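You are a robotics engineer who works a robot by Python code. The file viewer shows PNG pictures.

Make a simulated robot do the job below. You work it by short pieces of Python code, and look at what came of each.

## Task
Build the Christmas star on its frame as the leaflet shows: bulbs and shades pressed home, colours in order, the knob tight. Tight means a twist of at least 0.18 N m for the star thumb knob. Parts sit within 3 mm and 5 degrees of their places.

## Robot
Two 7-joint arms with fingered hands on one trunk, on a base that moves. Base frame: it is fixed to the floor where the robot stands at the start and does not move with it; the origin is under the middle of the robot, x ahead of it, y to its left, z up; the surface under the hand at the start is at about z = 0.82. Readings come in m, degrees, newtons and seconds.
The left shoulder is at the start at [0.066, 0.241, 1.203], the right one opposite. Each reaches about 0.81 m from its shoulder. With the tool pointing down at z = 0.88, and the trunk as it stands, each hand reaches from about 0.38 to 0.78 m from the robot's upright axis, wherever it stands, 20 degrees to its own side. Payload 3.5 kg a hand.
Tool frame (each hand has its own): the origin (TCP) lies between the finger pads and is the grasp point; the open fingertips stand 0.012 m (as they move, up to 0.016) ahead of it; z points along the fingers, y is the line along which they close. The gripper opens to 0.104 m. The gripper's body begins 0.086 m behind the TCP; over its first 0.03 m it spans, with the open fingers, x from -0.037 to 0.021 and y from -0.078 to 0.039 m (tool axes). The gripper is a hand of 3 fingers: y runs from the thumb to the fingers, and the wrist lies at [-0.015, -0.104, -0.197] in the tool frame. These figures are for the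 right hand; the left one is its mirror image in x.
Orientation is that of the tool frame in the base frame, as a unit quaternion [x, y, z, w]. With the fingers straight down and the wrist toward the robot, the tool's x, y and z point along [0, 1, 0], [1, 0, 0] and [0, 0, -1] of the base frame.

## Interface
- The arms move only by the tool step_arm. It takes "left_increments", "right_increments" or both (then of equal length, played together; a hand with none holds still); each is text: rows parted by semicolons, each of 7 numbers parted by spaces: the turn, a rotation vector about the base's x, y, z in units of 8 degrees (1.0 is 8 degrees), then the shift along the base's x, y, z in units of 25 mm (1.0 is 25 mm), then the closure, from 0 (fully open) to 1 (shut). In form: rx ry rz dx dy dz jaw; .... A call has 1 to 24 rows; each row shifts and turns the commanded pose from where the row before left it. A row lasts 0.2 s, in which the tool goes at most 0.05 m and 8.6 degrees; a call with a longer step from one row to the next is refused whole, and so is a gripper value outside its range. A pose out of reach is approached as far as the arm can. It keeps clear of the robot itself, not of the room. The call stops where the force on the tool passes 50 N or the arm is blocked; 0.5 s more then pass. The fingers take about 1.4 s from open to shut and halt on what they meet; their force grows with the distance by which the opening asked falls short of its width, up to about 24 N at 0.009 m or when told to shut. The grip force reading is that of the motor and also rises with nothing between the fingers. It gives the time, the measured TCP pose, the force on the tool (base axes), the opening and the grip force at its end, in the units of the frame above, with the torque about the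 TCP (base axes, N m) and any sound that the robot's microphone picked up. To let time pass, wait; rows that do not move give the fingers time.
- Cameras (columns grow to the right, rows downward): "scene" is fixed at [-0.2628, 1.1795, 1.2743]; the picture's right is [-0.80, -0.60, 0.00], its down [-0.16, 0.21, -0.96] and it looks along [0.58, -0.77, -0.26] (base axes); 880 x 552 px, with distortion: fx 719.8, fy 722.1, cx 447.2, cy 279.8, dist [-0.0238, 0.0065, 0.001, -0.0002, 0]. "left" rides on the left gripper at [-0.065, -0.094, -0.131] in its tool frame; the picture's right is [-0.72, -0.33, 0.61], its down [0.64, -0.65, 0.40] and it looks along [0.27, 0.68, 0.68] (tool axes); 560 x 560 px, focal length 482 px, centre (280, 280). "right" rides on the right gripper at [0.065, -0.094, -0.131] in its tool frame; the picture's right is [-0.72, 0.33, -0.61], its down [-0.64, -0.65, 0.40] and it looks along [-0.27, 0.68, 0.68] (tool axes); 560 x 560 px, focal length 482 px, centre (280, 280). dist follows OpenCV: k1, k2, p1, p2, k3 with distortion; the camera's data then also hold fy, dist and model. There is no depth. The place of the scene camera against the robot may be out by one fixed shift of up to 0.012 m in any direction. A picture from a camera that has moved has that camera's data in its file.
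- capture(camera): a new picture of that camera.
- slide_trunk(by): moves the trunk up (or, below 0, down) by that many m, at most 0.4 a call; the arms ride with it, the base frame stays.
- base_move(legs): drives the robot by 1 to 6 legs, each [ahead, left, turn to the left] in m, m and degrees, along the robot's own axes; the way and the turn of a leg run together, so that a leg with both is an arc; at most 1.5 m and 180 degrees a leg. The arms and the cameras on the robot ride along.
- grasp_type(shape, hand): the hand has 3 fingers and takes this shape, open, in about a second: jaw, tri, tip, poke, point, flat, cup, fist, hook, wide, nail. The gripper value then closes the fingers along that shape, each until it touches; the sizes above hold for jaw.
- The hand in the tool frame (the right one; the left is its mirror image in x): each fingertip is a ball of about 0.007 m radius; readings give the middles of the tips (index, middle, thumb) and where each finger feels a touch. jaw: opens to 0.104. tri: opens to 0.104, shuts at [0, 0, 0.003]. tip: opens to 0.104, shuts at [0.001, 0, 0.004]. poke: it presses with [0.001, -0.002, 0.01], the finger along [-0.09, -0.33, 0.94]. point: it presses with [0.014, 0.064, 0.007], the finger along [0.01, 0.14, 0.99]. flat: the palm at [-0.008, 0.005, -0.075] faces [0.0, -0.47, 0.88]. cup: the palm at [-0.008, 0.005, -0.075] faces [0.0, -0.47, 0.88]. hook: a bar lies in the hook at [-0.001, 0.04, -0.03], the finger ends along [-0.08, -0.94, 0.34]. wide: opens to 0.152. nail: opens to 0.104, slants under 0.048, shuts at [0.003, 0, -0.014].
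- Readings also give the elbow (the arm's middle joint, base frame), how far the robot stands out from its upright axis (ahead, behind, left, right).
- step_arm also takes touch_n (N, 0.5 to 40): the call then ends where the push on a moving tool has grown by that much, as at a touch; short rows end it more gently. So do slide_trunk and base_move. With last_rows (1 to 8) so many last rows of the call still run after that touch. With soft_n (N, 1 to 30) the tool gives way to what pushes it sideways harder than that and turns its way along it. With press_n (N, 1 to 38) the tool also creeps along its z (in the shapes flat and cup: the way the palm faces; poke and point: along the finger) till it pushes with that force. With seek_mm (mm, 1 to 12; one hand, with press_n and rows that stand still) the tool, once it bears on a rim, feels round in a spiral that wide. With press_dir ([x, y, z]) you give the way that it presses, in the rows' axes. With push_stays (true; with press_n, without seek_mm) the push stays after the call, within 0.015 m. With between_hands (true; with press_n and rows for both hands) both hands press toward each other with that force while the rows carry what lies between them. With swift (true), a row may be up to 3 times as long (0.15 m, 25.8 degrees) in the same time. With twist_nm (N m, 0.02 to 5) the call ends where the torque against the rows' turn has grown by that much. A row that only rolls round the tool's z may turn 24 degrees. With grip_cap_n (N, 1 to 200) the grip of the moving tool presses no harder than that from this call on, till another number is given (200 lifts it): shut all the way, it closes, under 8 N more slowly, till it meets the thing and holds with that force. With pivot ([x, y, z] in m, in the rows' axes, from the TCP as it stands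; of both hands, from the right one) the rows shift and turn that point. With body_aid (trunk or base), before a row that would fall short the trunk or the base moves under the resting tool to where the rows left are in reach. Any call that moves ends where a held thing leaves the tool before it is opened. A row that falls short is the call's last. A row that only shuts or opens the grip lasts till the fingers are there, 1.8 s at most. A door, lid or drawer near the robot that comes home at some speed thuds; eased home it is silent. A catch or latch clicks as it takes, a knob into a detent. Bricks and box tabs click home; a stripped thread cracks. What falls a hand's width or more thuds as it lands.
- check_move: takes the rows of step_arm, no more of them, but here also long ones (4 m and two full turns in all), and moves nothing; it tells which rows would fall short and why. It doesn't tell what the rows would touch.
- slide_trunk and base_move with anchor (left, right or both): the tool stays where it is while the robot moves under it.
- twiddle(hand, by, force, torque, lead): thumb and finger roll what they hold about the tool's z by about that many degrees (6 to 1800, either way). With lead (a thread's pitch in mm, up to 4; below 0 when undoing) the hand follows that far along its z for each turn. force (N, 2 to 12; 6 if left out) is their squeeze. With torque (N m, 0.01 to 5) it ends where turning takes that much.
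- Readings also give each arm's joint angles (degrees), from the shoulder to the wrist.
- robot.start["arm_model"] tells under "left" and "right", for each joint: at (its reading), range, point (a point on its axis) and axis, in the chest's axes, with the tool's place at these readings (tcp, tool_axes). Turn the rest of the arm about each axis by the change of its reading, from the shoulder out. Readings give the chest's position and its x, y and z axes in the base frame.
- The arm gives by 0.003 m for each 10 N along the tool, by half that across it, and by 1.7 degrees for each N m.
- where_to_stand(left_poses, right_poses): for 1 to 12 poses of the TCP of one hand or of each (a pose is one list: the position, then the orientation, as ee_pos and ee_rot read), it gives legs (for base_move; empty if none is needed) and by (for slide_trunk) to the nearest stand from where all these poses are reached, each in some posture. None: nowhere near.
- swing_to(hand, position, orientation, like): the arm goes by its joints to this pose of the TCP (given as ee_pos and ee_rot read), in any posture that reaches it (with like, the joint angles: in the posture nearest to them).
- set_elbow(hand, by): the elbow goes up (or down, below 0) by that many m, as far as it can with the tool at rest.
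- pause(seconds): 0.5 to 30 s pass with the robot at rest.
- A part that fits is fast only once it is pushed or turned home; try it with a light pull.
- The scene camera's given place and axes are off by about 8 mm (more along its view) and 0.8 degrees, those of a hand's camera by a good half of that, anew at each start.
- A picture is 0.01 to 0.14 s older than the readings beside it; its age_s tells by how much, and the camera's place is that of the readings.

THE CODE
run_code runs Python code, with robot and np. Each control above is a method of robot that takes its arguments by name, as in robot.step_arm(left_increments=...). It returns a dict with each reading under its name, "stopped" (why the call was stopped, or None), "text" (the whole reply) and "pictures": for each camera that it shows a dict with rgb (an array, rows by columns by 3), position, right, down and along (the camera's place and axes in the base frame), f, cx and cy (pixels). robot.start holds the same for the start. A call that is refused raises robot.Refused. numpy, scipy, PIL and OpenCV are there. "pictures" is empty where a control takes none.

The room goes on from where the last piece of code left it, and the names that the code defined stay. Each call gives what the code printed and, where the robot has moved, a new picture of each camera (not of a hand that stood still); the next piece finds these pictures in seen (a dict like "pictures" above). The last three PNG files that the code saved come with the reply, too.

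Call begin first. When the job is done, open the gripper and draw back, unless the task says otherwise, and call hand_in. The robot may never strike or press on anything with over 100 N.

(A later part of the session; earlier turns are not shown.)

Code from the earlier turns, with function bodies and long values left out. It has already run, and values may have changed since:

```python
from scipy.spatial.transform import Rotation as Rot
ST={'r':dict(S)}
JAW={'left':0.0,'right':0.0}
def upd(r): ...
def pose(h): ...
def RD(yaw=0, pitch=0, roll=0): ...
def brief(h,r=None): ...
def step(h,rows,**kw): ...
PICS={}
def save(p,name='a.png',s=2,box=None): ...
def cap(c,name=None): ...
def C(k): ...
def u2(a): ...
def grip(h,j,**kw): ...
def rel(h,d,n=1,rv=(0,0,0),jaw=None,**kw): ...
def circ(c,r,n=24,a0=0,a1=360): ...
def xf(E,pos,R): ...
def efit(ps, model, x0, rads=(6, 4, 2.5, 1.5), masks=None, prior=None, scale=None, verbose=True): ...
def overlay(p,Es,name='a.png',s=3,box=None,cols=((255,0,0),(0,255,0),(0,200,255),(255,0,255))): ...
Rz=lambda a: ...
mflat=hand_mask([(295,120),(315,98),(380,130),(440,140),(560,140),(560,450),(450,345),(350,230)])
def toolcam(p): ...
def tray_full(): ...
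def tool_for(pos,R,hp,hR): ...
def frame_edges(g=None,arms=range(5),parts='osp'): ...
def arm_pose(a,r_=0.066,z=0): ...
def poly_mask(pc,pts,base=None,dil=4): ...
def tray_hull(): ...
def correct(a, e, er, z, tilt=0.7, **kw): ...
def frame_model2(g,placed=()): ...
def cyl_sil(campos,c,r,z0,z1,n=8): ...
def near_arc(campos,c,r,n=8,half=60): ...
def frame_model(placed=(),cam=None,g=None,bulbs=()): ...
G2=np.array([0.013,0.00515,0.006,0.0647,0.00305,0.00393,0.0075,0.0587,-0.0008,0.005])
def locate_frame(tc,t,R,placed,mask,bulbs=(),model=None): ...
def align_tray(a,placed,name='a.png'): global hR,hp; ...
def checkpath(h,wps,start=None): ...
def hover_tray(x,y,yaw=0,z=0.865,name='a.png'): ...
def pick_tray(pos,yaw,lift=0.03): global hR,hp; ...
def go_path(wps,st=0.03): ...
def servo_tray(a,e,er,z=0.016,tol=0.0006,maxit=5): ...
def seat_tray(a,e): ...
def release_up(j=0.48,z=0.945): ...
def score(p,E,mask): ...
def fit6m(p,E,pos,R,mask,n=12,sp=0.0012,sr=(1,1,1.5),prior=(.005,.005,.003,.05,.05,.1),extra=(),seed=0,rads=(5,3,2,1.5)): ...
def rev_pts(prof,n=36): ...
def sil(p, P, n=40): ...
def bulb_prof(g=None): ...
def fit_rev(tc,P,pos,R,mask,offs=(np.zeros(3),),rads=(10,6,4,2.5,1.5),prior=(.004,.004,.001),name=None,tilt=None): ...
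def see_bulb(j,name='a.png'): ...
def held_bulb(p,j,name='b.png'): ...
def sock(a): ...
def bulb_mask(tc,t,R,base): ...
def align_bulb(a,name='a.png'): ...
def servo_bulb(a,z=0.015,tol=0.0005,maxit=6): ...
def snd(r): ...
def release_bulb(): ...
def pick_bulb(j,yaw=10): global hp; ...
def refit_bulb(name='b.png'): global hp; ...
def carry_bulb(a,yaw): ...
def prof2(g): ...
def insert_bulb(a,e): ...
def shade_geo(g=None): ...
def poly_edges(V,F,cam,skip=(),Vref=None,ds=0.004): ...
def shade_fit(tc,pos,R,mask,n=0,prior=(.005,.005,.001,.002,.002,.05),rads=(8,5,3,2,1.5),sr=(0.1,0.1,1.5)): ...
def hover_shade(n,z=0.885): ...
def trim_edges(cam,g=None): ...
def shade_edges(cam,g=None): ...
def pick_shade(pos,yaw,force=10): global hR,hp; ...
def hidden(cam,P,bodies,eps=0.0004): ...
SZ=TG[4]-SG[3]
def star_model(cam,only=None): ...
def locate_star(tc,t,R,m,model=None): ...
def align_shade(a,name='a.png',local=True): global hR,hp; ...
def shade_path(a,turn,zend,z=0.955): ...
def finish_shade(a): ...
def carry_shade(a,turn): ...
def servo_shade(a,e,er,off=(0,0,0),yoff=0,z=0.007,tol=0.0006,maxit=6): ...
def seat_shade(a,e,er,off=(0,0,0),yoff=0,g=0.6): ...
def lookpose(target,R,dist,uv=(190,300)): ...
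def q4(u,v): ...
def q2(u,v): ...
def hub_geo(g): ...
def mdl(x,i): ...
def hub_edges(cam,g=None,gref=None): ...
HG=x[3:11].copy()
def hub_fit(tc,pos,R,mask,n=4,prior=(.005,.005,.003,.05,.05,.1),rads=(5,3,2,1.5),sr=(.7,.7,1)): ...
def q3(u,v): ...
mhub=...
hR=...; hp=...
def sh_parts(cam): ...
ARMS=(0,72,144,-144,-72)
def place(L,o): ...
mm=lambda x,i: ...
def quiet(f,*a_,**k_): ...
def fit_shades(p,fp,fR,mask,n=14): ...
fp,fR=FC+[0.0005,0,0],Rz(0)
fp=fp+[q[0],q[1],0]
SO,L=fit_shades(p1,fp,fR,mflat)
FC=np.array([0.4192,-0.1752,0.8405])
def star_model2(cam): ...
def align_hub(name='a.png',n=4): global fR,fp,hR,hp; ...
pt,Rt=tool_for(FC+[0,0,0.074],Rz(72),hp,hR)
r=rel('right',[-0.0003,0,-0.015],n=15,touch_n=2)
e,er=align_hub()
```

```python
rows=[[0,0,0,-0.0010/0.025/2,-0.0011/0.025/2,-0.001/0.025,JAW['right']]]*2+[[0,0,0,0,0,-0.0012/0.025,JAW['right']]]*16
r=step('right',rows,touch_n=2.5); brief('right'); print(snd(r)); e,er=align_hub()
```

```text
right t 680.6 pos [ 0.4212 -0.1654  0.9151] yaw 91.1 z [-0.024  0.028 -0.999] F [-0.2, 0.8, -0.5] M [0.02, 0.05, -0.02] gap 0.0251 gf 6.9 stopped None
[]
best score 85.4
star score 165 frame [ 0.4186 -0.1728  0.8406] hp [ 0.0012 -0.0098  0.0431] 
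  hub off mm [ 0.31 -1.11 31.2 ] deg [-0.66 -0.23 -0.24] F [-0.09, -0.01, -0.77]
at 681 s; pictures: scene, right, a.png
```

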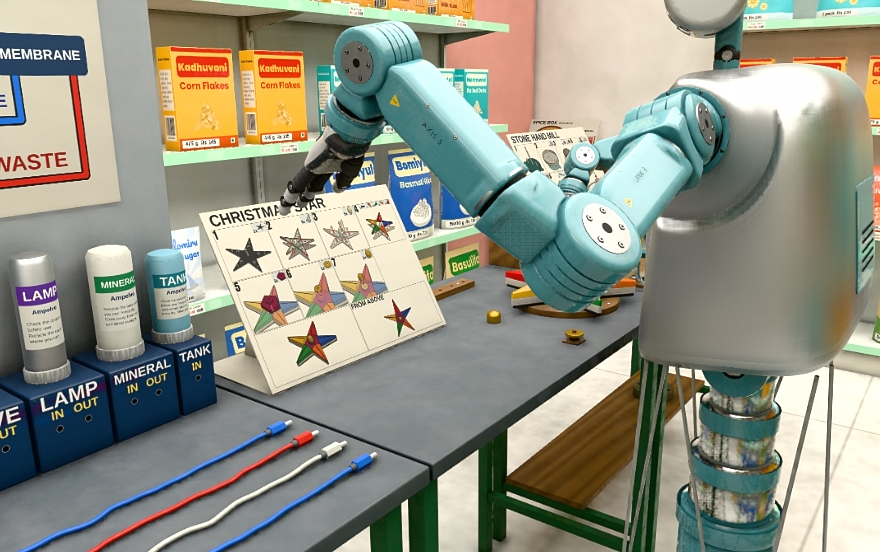

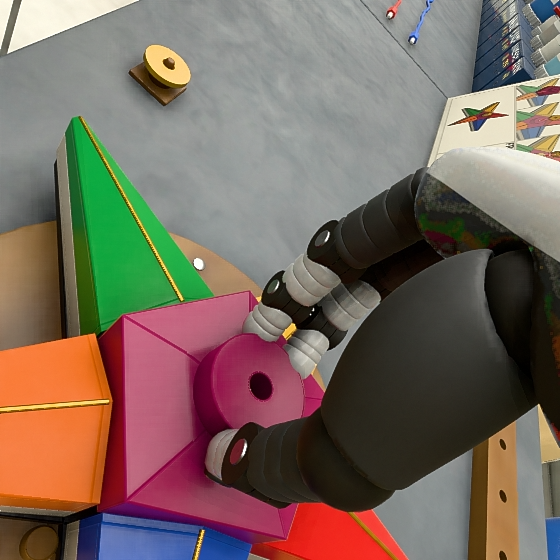

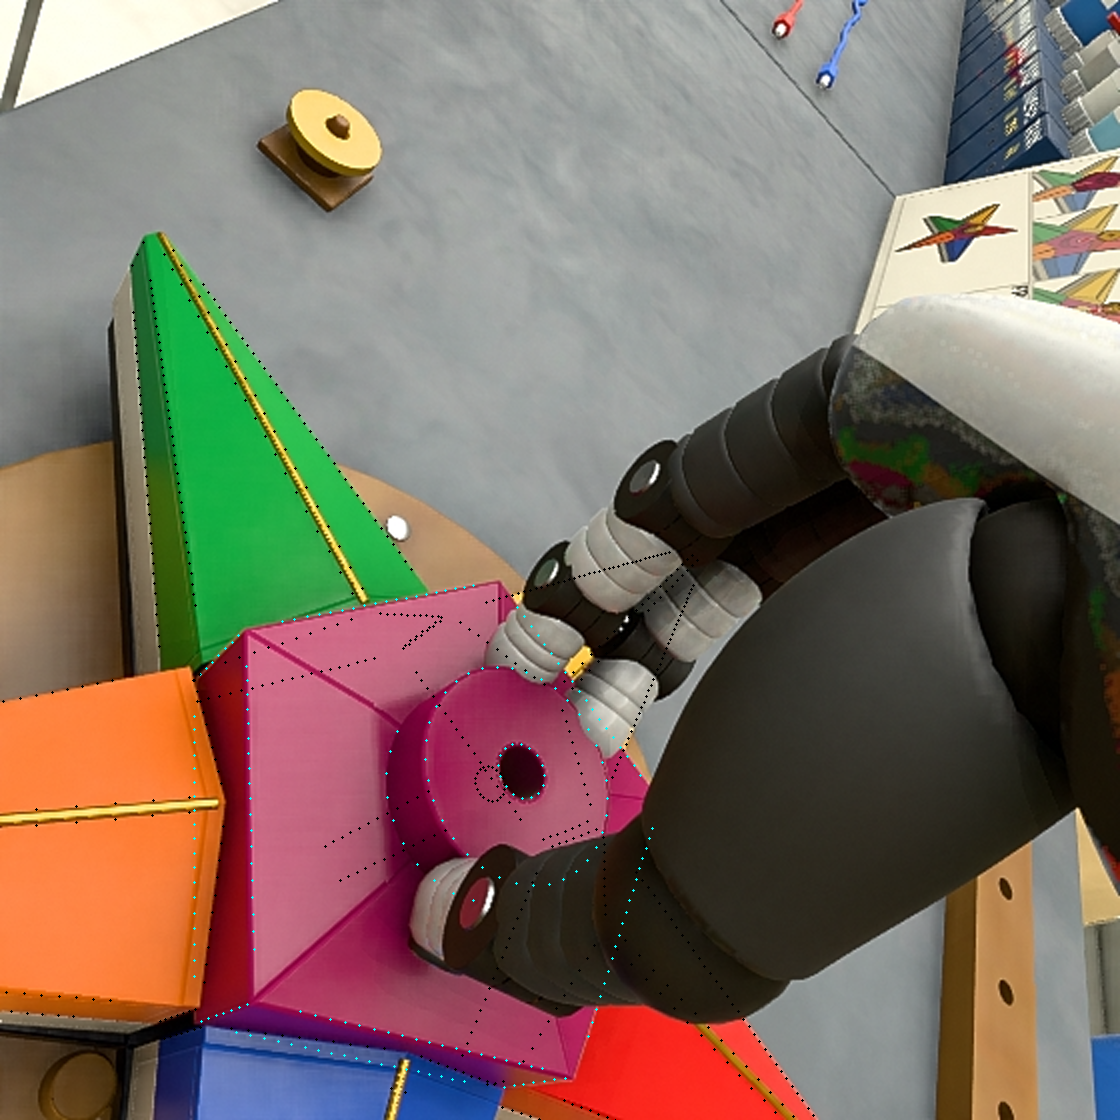

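```python
rows=[[0,0,0,0,0,-0.0015/0.025,JAW['right']]]*23
r=step('right',rows,touch_n=3); brief('right'); print(snd(r)); e,er=align_hub(); print(ST['r'].get('right_touch'))
```

```text
right t 685.5 pos [ 0.4226 -0.1668  0.8903] yaw 91.1 z [-0.024  0.028 -0.999] F [-0.5, -0.3, 0.1] M [-0.01, -0.01, 0.01] gap 0.025 gf 7.8 stopped stopped in row 19 (right hand): the force on the tool changed by as much as was asked; the commanded pose now lies on the row's line, as far along as the tool got
[]
best score 57.5
star score 162 frame [ 0.4203 -0.1754  0.8414] hp [ 0.0001 -0.0067  0.0466] 
  hub off mm [1.44 3.21 2.18] deg [ 0.84 -0.02 -0.34] F [0.36, -0.13, -0.22]
[[0.007, 0.0088, 0.0042], [-0.0071, 0.0062, 0.0037], [0.0012, -0.0267, 0.0039]]
at 686 s; pictures: scene, right, a.png
```

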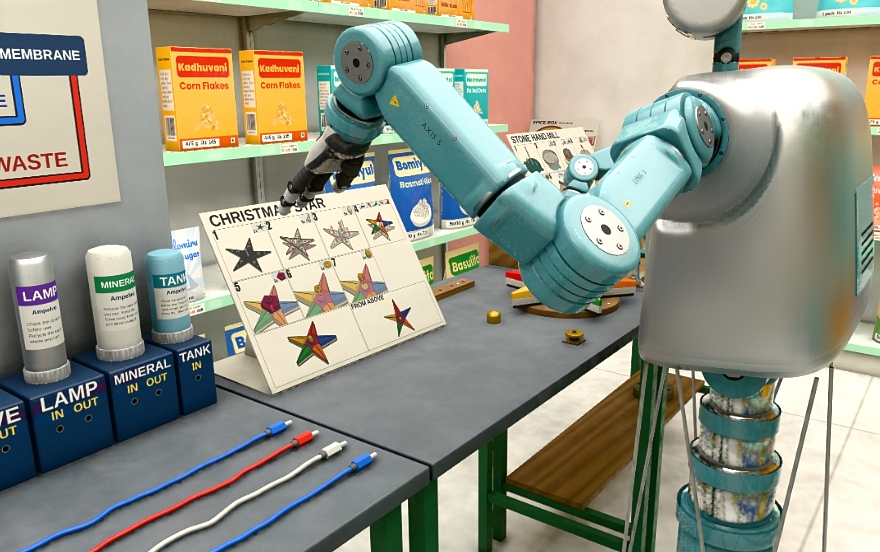

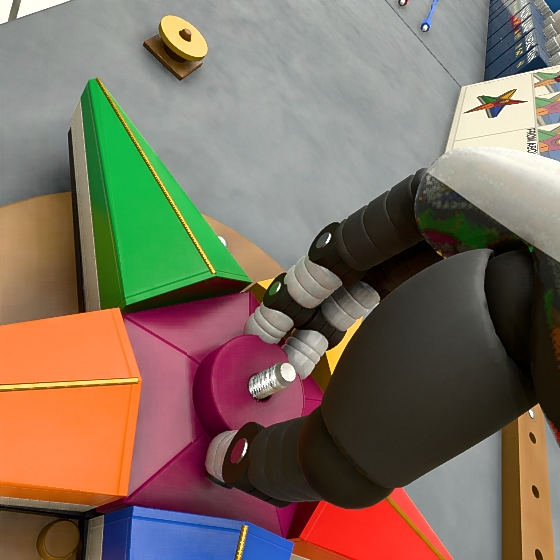

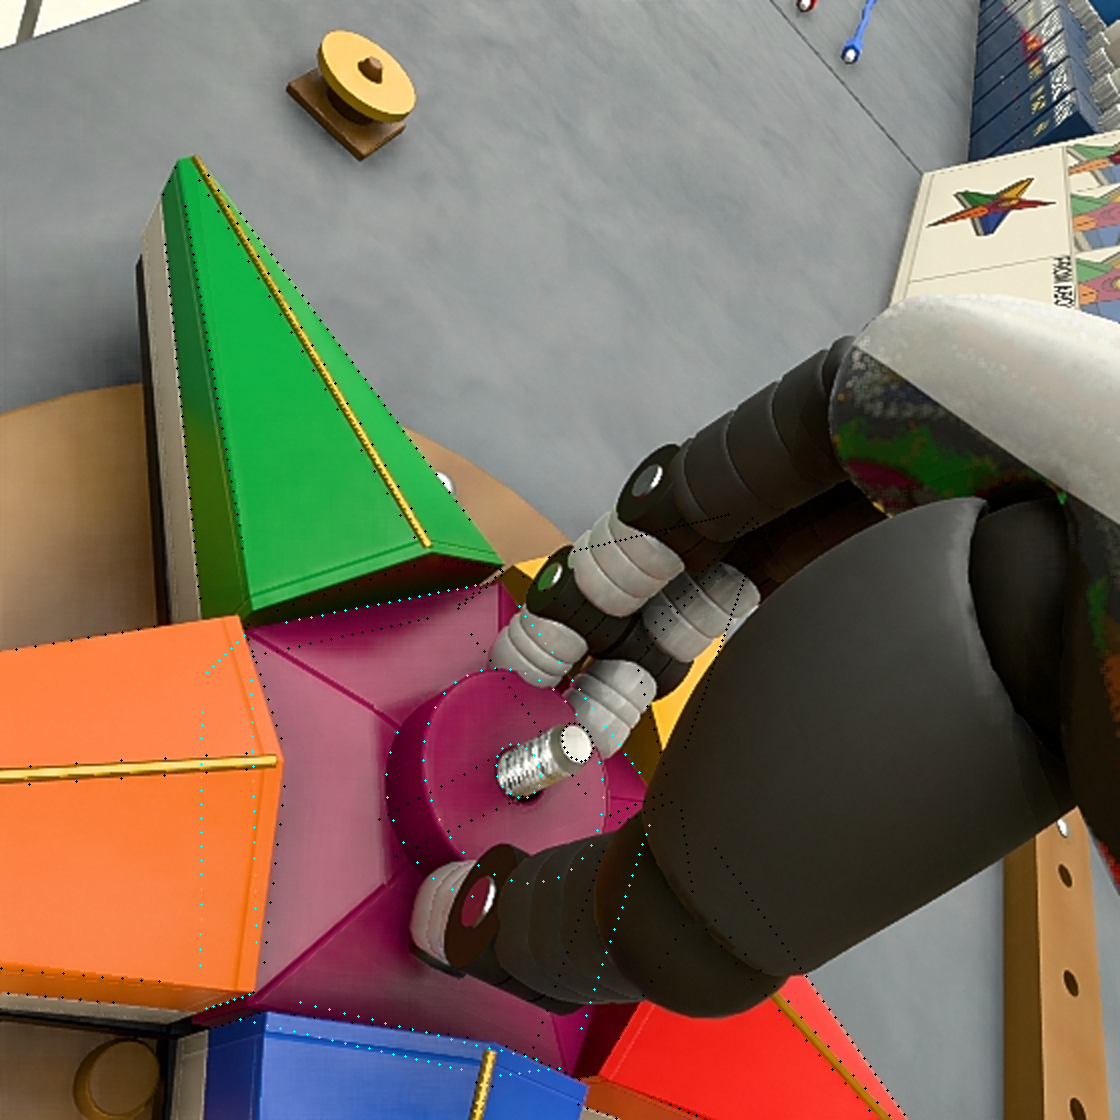

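```python
hp=np.array([0.0012,-0.0098,0.0431])
r=step('right',[[0,0,0,0,0,0,JAW['right']]]*8,press_n=5,press_dir=[0,0,-1]); brief('right'); print(snd(r)); print(r['text'])
```

```text
right t 688.1 pos [ 0.4255 -0.1655  0.8917] yaw 91.0 z [-0.018  0.032 -0.999] F [5.7, -2.0, 7.8] M [-0.2, 0.18, 0.11] gap 0.014 gf 9.7 stopped None
[]
t: 688.1
left_ee_pos: [0.3406, 0.5706, 1.1012]
left_ee_rot: [0.766, 0.643, -0.002, 0.002]
left_wrist_force: [0.1, 0.0, -0.9]
left_mean force: [0.29, 0.11, -0.01]
left_moment: [-0.03, 0.01, 0.02]
left_finger_gap: 0.0
left_grasp_force: 0.1
left_shape: flat
left_fingertips: [[-0.012, 0.098, -0.0257], [0.0112, 0.105, -0.0189], [-0.04, 0.0566, -0.047]]
left_joint angles: [-12.0, 66.4, 64.3, 103.2, 84.9, -99.6, -15.1]
left_elbow: [0.0435, 0.5352, 1.1078]
right_ee_pos: [0.4255, -0.1655, 0.8917]
right_ee_rot: [-0.009, 1.0, 0.016, -0.009]
right_wrist_force: [5.7, -2.0, 7.8]
right_mean force: [2.14, -1.32, 4.75]
right_moment: [-0.2, 0.18, 0.11]
right_finger_gap: 0.014
right_grasp_force: 9.7
right_shape: tri
right_fingertips: [[0.011, 0.0108, 0.0049], [-0.0093, 0.0047, 0.0028], [-0.0018, -0.0267, 0.0032]]
right_joint angles: [89.5, 55.6, -102.4, 104.6, 114.9, -47.4, -57.7]
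right_elbow: [0.2564, -0.4639, 1.173]
right joints allow a turn about the tool's z of: [30.0, -150.0]
trunk travel left (down, up): [-0.3, 0.454]
robot x, y, heading: [0.0014, 0.0117, -0.1]
stands out: [0.5, 0.24, 0.638, 0.543]
chest position: [0.0458, 0.0114, 1.2056]
chest axes: [[0.9918, -0.0009, -0.1279], [0.0009, 1.0, -0.0001], [0.1279, 0.0, 0.9918]]
at 688 s; pictures: scene, right
```

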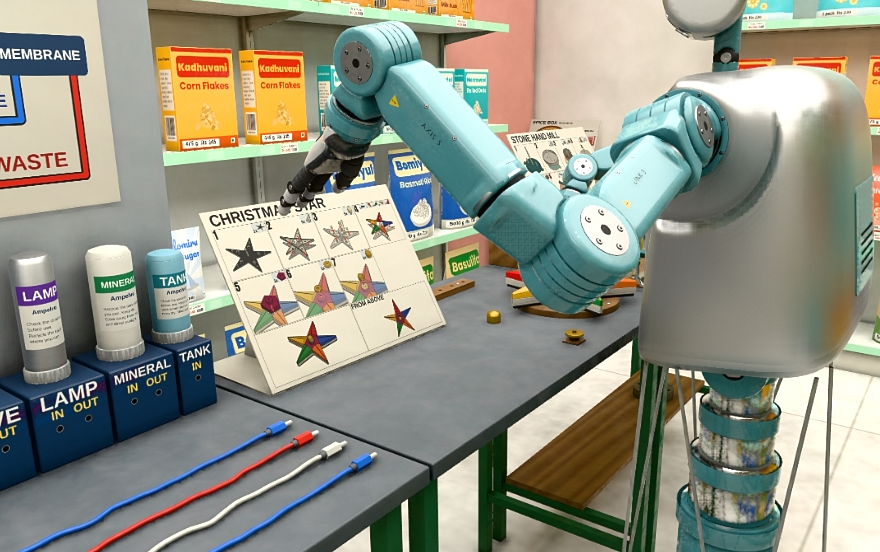

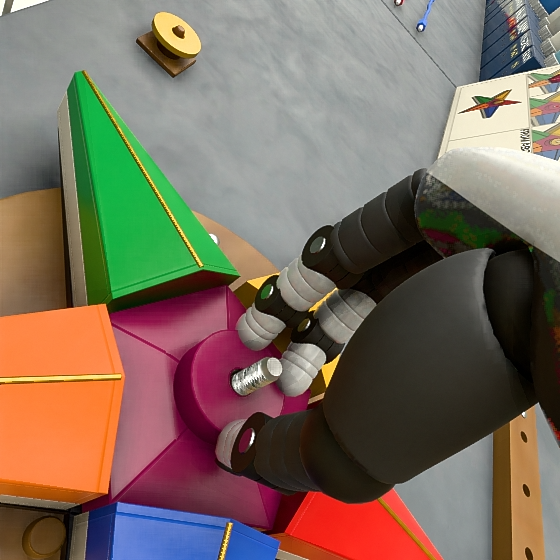

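```python
def row(d,j,rv=(0,0,0)): return list(np.array(rv)/8.)+list(np.array(d)/0.025)+[j]
r=step('right',[row([-0.001,-0.001,0.001],0.72),row([-0.001,-0.003,0.001],0.66),row([-0.001,-0.003,0.002],0.6),row([0,-0.001,0.002],0.58),row([0,0,0.002],0.58)]); brief('right'); print(snd(r))
r=rel('right',[0,0,0.04],n=6); brief('right'); print(snd(r))
upd(robot.pause(seconds=0.5)); p=cap('right','h6')
go_path([([0.41,-0.2,0.97],RD(80))])
upd(robot.grasp_type(shape='flat',hand='right')); JAW['right']=0
S0=FC+[0,0,0.045]
W=[lookpose(S0,RD(70,10),0.21,(170,300)),lookpose(S0,RD(125,10),0.21,(170,300))]
for i,w in enumerate(W):
    c=checkpath('right',[w]); print(w[0],c)
```

```text
right t 689.9 pos [ 0.4197 -0.1732  0.8952] yaw 91.1 z [-0.024  0.03  -0.999] F [0.2, -0.4, 0.3] M [-0.01, -0.02, 0.0] gap 0.0441 gf 0.0 stopped None
[]
right t 692.1 pos [ 0.4186 -0.1735  0.9361] yaw 91.1 z [-0.024  0.03  -0.999] F [0.1, 0.2, 0.5] M [0.01, 0.0, -0.01] gap 0.0435 gf 0.0 stopped None
[]
right t 693.4 pos [ 0.4105 -0.2021  0.9697] yaw 80.2 z [ 0.006 -0.004 -1.   ] F [-0.8, -0.2, 0.1] M [-0.01, 0.0, -0.02] gap 0.0435 gf 0.0 stopped None
[98.9, 67.6, -99.0, 117.2, 109.6, -52.2, -39.6] [0.2077, -0.4971, 1.2024]
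[ 0.4421 -0.2188  0.9239] [24] every row is in reach
[ 0.4681 -0.1815  0.9239] [24] every row is in reach
at 694 s; pictures: scene, right
```

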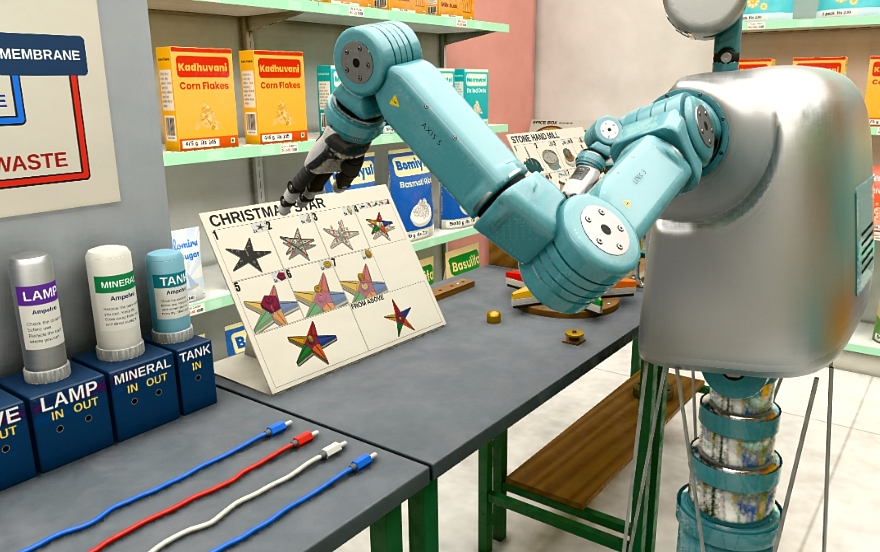

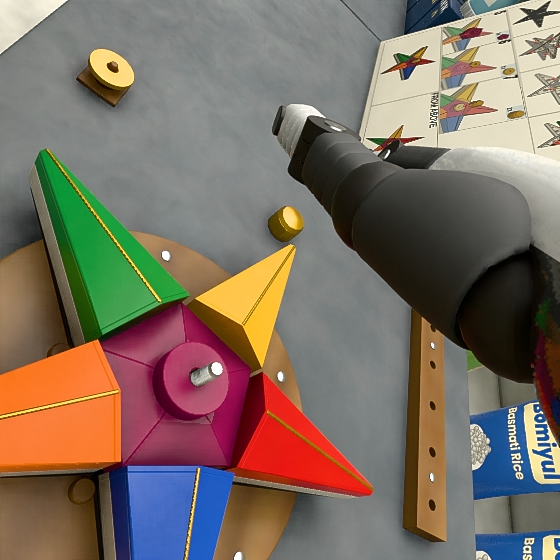

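```python
W=[lookpose(S0,RD(70,10),0.23,(170,300)),lookpose(S0,RD(140,10),0.23,(170,300))]
for i,w in enumerate(W):
    c=checkpath('right',[w]); print(w[0],c)
    if 'every row' in c:
        go_path([w]); upd(robot.pause(seconds=0.5)); p=cap('right','q%d'%i); save(p,'ab'[i]+'.png',4,(40,170,300,430))
```

```text
[ 0.435  -0.2311  0.938 ] [24] every row is in reach
right t 695.4 pos [ 0.4366 -0.2305  0.9379] yaw 69.7 z [ 0.054  0.164 -0.985] F [0.4, -0.3, -0.5] M [-0.05, -0.03, 0.01] gap 0.0001 gf 0.0 stopped None
[89.3, 73.6, -97.8, 111.4, 118.5, -39.9, -51.5] [0.1767, -0.5127, 1.1823]
[ 0.4772 -0.1795  0.938 ] [24] every row is in reach
right t 698.6 pos [ 0.4759 -0.1804  0.9378] yaw 140.2 z [-0.137  0.119 -0.983] F [-0.1, -0.3, -0.5] M [-0.01, 0.01, 0.01] gap 0.0001 gf 0.2 stopped None
[90.2, 31.0, -95.1, 58.8, 132.9, -98.2, -113.0] [0.3383, -0.359, 1.1651]
at 699 s; pictures: scene, right, a.png, b.png
```

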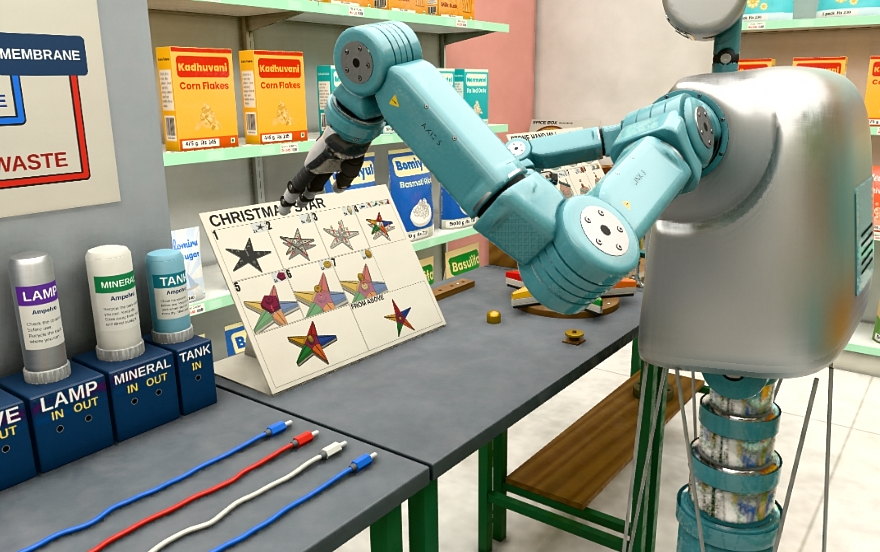

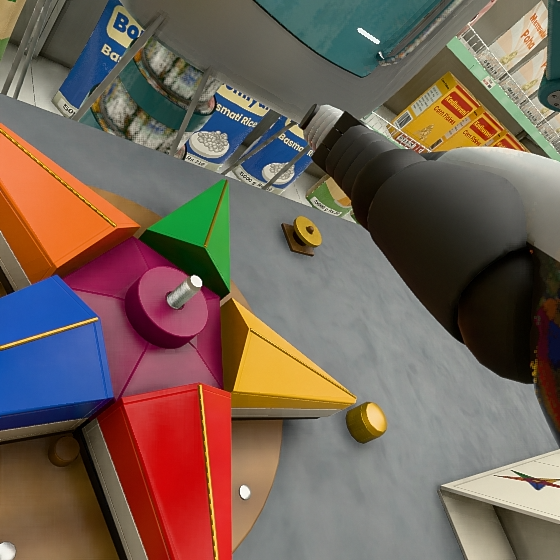

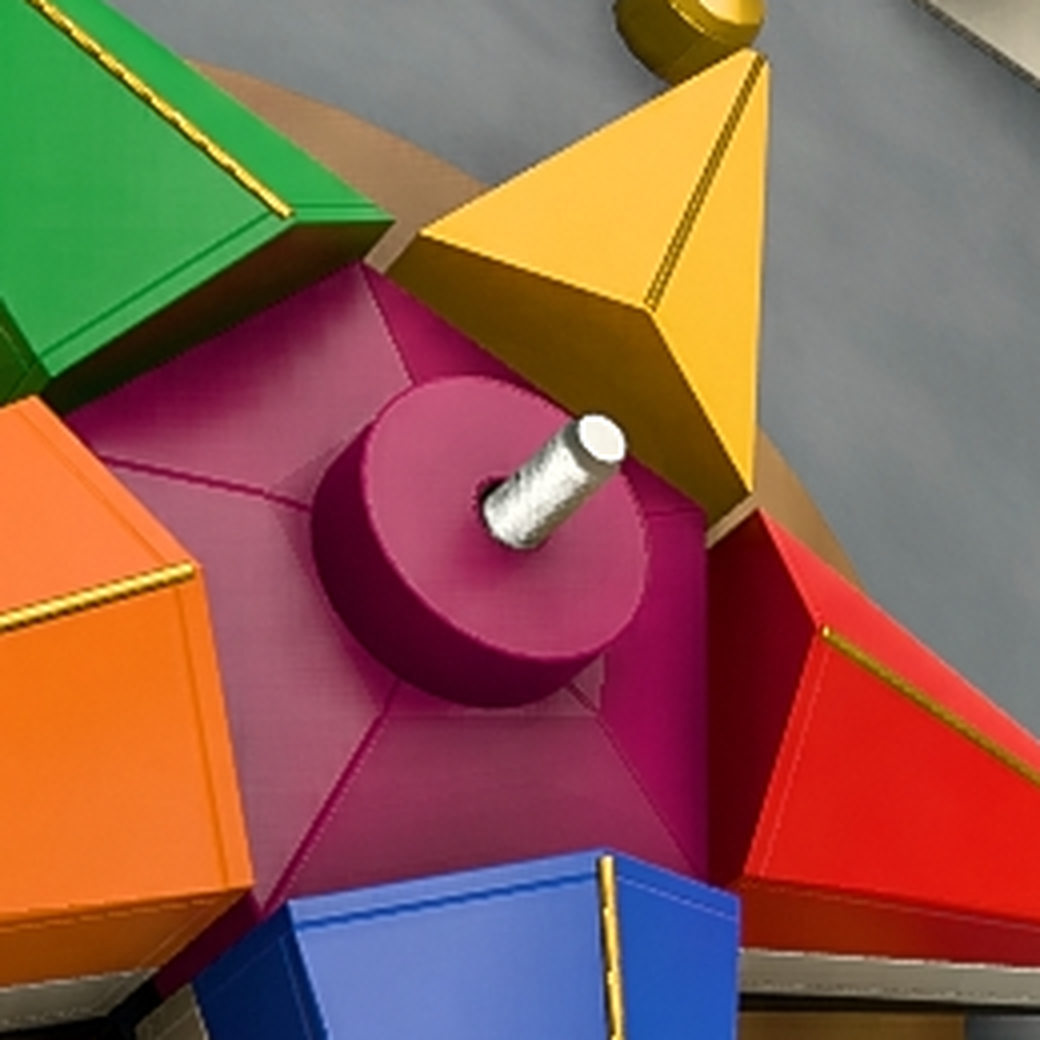

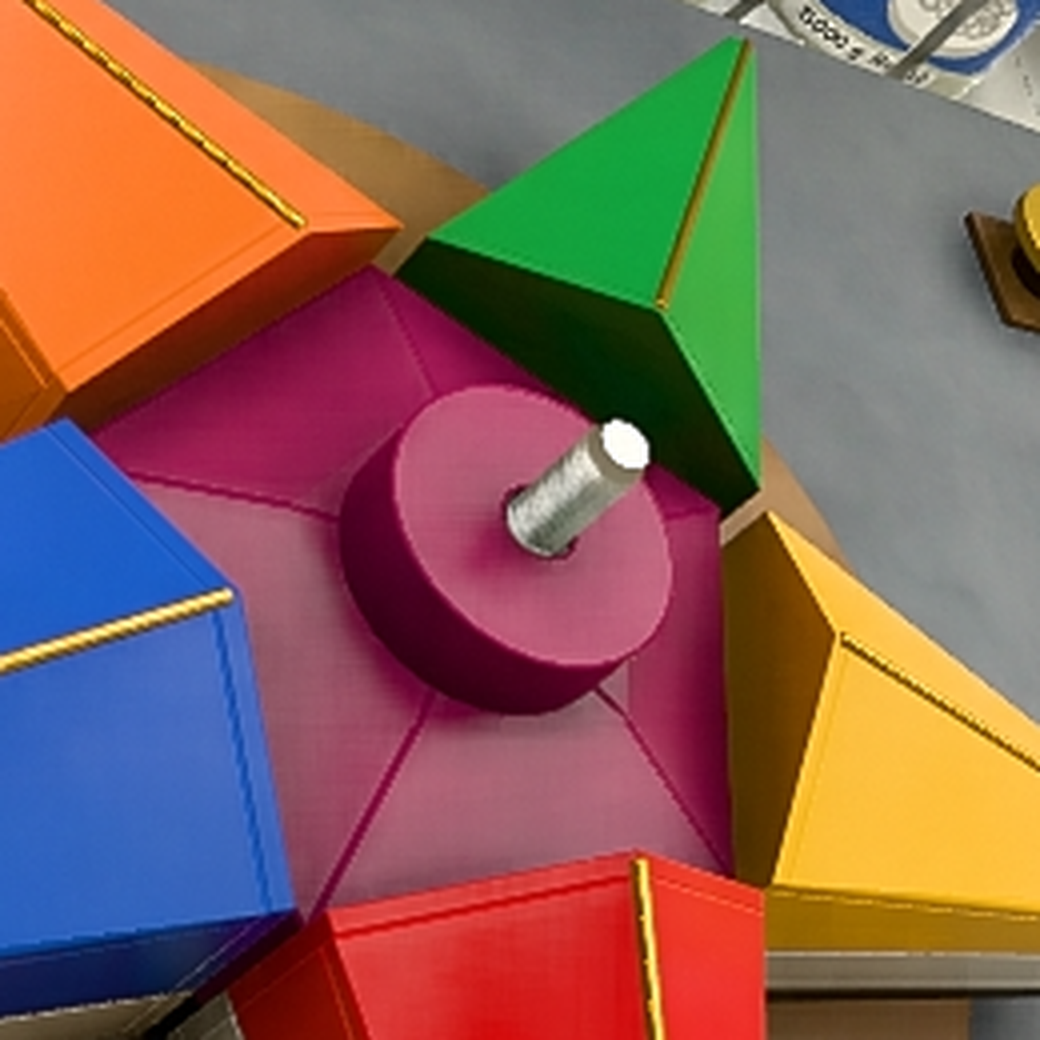

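```python
def bodies_all(hz=0.003):
    return [Rz(a).apply(shade_geo()[0])+0.066*u2(a)+[0,0,SZ] for a in ARMS]+[hub_geo(HG)[0]+[0,0,hz],rev_pts([(HG[5],HG[4]+hz),(HG[5],HG[6]+hz)],24),rev_pts([(0.0038,0),(0.0038,0.0635)],12)]
def vis(E,cam,B): return E[~hidden(cam,E[:,:3],B,eps=0.0005)]
def star_model3(cam): return vis(place(sh_parts(cam),SO),cam,bodies_all())
ps=[C('q0'),C('q1')]; FP=[]
for p in ps:
    cam=p['position']-FC; E=star_model3(cam)
    fp,fR=fit6m(p,E,FC,Rz(0),mflat,n=10,prior=(.002,.002,.001,.002,.002,.004),sr=(.1,.1,.2),sp=0.0008); 
    Es=circ([0,0,G2[3]],G2[4],20); q=quiet(efit,[p],lambda q,i: xf(Es,fp+[q[0],q[1],0],fR),[0,0],rads=(3,2,1.5))
    print(fp,fR.as_rotvec(degrees=True),'stud off',q); FP.append((fp+[q[0],q[1],0],fR,E))
EH=[vis(hub_edges(p['position']-FC-[0,0,.003])+[0,0,.003,0,0,0],p['position']-FC,bodies_all())-[0,0,.003,0,0,0] for p in ps]
mm=lambda x,i: xf(xf(EH[i],x[:3],Rot.from_rotvec(x[3:])),*FP[i][:2])
for z0 in (0.001,0.003,0.006):
    x=efit(ps,mm,[0,0,z0,0,0,0],rads=(5,3,2,1.5),masks=[mflat]*2,scale=[.001]*3+[.02]*3); print((x[:3]*1000).round(2),np.degrees(x[3:]).round(2),[round(score(ps[i],mm(x,i),mflat)) for i in (0,1)])
for i in (0,1): overlay(ps[i],[mm(x,i),xf(FP[i][2],*FP[i][:2])],'ab'[i]+'.png',4,(40,170,300,430),cols=[(0,255,255),(0,0,0)])
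```

```text
best score 296.7
[ 0.4189 -0.174   0.841 ] [0.3689 0.0972 0.2329] stud off [-0.0001  0.    ]
best score 269.8
[ 0.4186 -0.1756  0.8411] [0.0314 0.2948 0.1809] stud off [ 0.0009 -0.    ]
fit n 228 inl 176 med 0.32
[-0.28  0.07  3.28] [-0.82 -0.33  2.51] [84, 70]
fit n 226 inl 181 med 0.33
[-0.28  0.06  3.27] [-0.81 -0.34  2.42] [84, 73]
fit n 221 inl 186 med 0.31
[-0.3  -0.01  3.34] [-0.81 -0.34  2.4 ] [85, 72]
at 699 s; pictures: a.png, b.png
```

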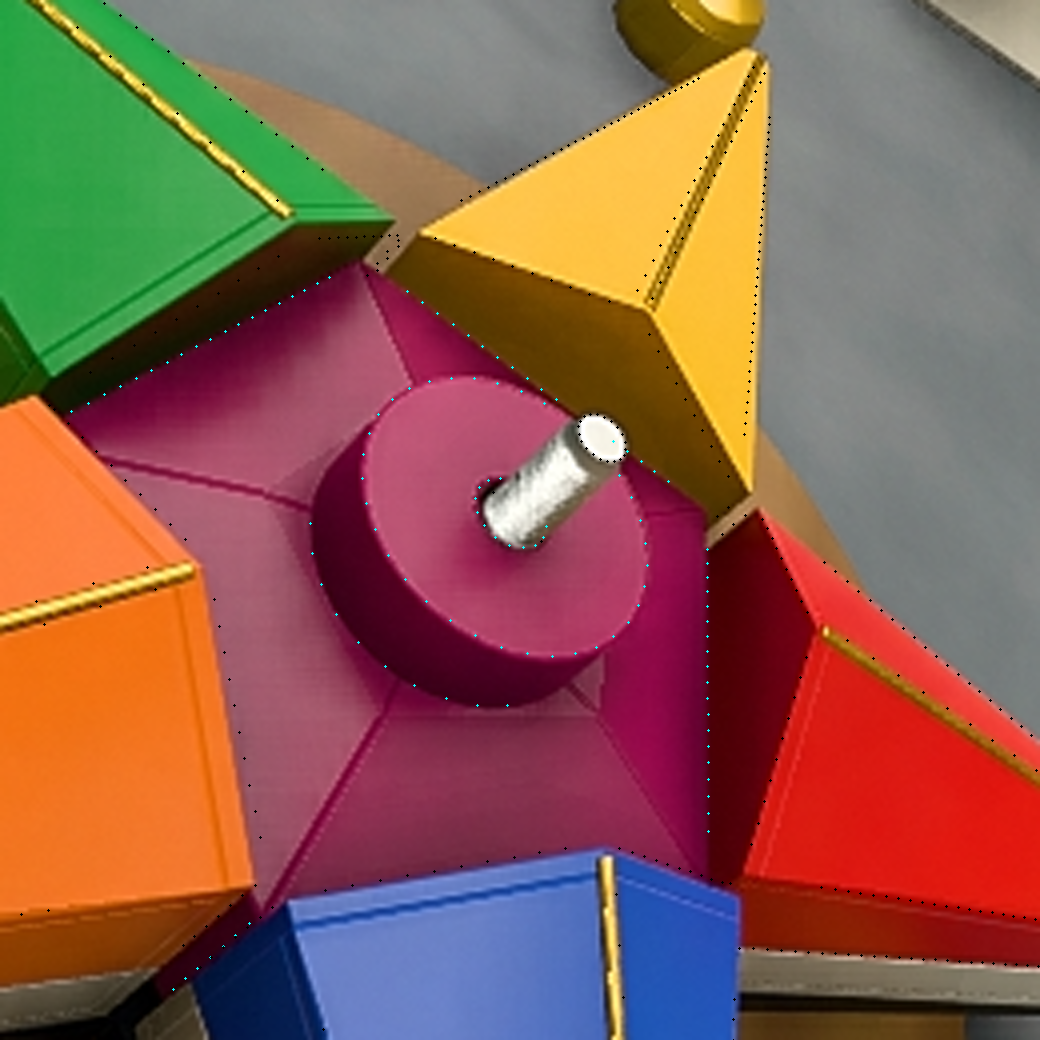

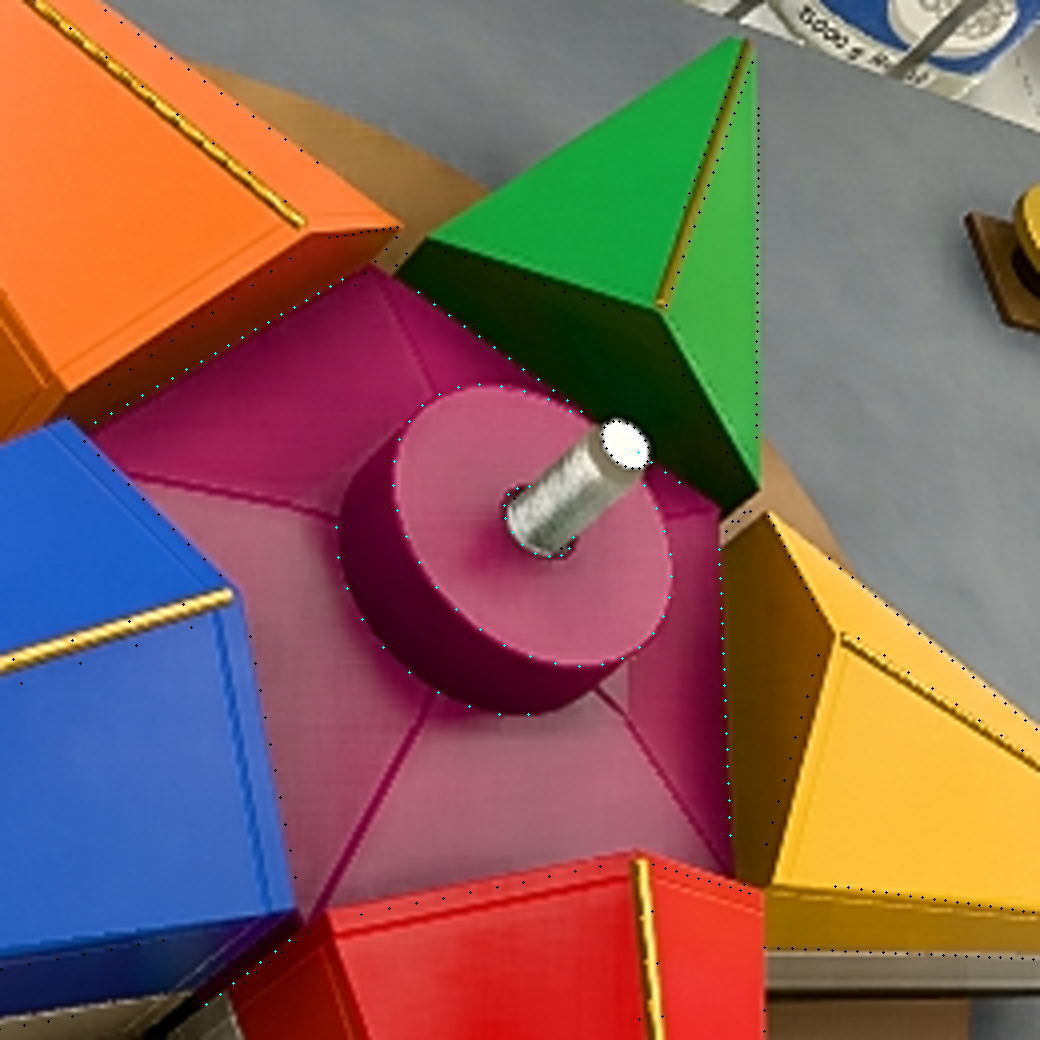

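```python
WA=np.array([0.290,0.040,0.838])
for yw in (90,110,130,150,170):
    print(yw,checkpath('right',[([0.40,-0.05,0.96],RD((yw+140)/2)),(WA+[0,0,0.06],RD(yw)),(WA+[0,0,0.001],RD(yw))]))
KN=np.array([0.471,0.026,0.843])
for yw in (90,130,170):
    print(yw,checkpath('right',[([0.45,-0.05,0.96],RD((yw+140)/2)),(KN+[0,0,0.06],RD(yw)),(KN+[0,0,-0.005],RD(yw))]))
save(PICS['q1'],'a.png',10,(270,200,340,270)); save(PICS['q1'],'b.png',10,(330,390,400,460))
```

```text
90 [8, 16, 24] every row is in reach
110 [8, 16, 24] every row is in reach
130 [8, 16, 24] every row is in reach
150 [8, 16, 24] every row is in reach
170 [8, 16, 24] every row is in reach
90 [8, 16, 24] every row is in reach
130 [8, 16, 24] every row is in reach
170 [8, 16, 24] right hand would fall short: row 20, 21, 24 (row 20: joint 2 at its end (1 is at the shoulder); short by 0.01 m and 0.0 degrees; the last pose is in reach with the trunk moved by -0.15 m; with body_aid the robot looks for a place from which the rows are in reach)
at 699 s; pictures: scene, a.png, b.png
```

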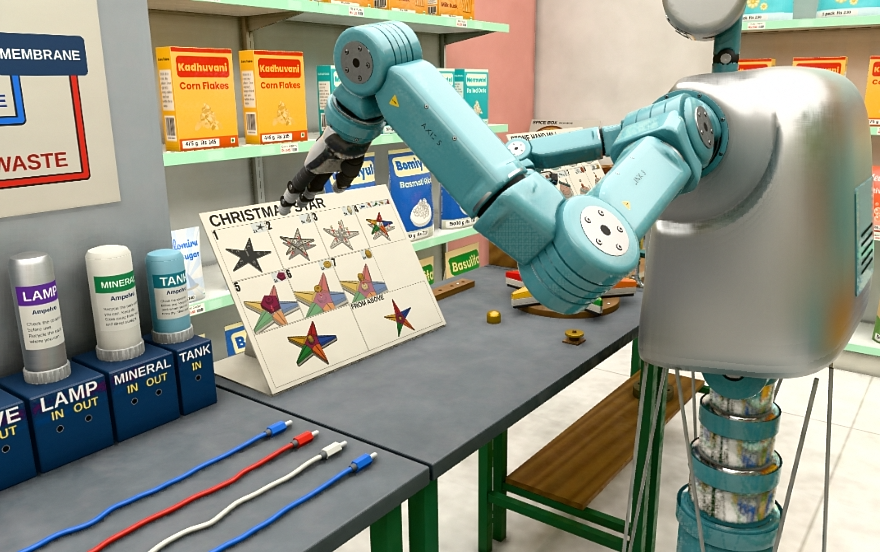

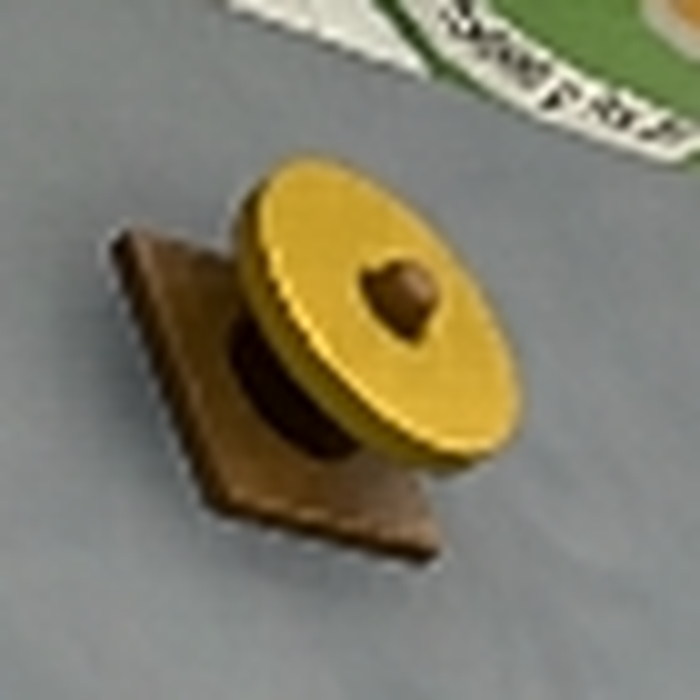

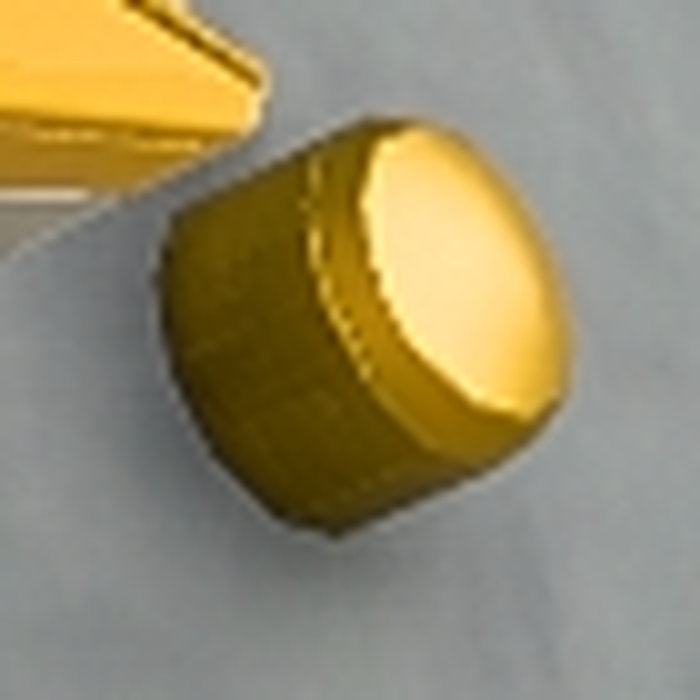

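```python
go_path([([0.42,-0.08,0.97],RD(115))])
upd(robot.grasp_type(shape='tri',hand='right')); JAW['right']=0; grip('right',0.48)
go_path([(WA+[0.03,-0.03,0.08],RD(105)),(WA+[0.025,-0.035,0.03],RD(100,0))]); upd(robot.pause(seconds=0.5)); p=cap('right','w0'); save(p,'a.png',4,(100,200,340,440))
go_path([(WA+[0,0,0.028],RD(100))]); upd(robot.pause(seconds=0.5)); p=cap('right','w1'); save(p,'b.png',4,(100,260,340,500))
```

```text
right t 700.4 pos [ 0.421  -0.08    0.9707] yaw 114.7 z [ 0.002 -0.002 -1.   ] F [0.1, 0.1, -0.2] M [0.0, -0.01, 0.01] gap 0.0001 gf 0.1 stopped None
[99.2, 38.3, -99.0, 99.6, 123.2, -62.3, -64.1] [0.3206, -0.3957, 1.2052]
right t 705.0 pos [0.3145 0.0067 0.867 ] yaw 99.9 z [-0.004 -0.    -1.   ] F [0.0, -0.3, -1.1] M [0.02, -0.01, -0.02] gap 0.0539 gf 0.0 stopped None
[96.2, 27.7, -117.2, 119.6, 80.1, -29.9, -8.5] [0.3427, -0.3491, 1.1803]
right t 706.4 pos [0.2901 0.0396 0.8663] yaw 100.0 z [-0.002 -0.002 -1.   ] F [-0.3, 0.8, 0.2] M [-0.02, 0.0, -0.02] gap 0.0539 gf 0.1 stopped None
[93.1, 21.8, -114.4, 120.7, 69.3, -33.2, 5.0] [0.3545, -0.3172, 1.1681]
at 707 s; pictures: scene, right, a.png, b.png
```

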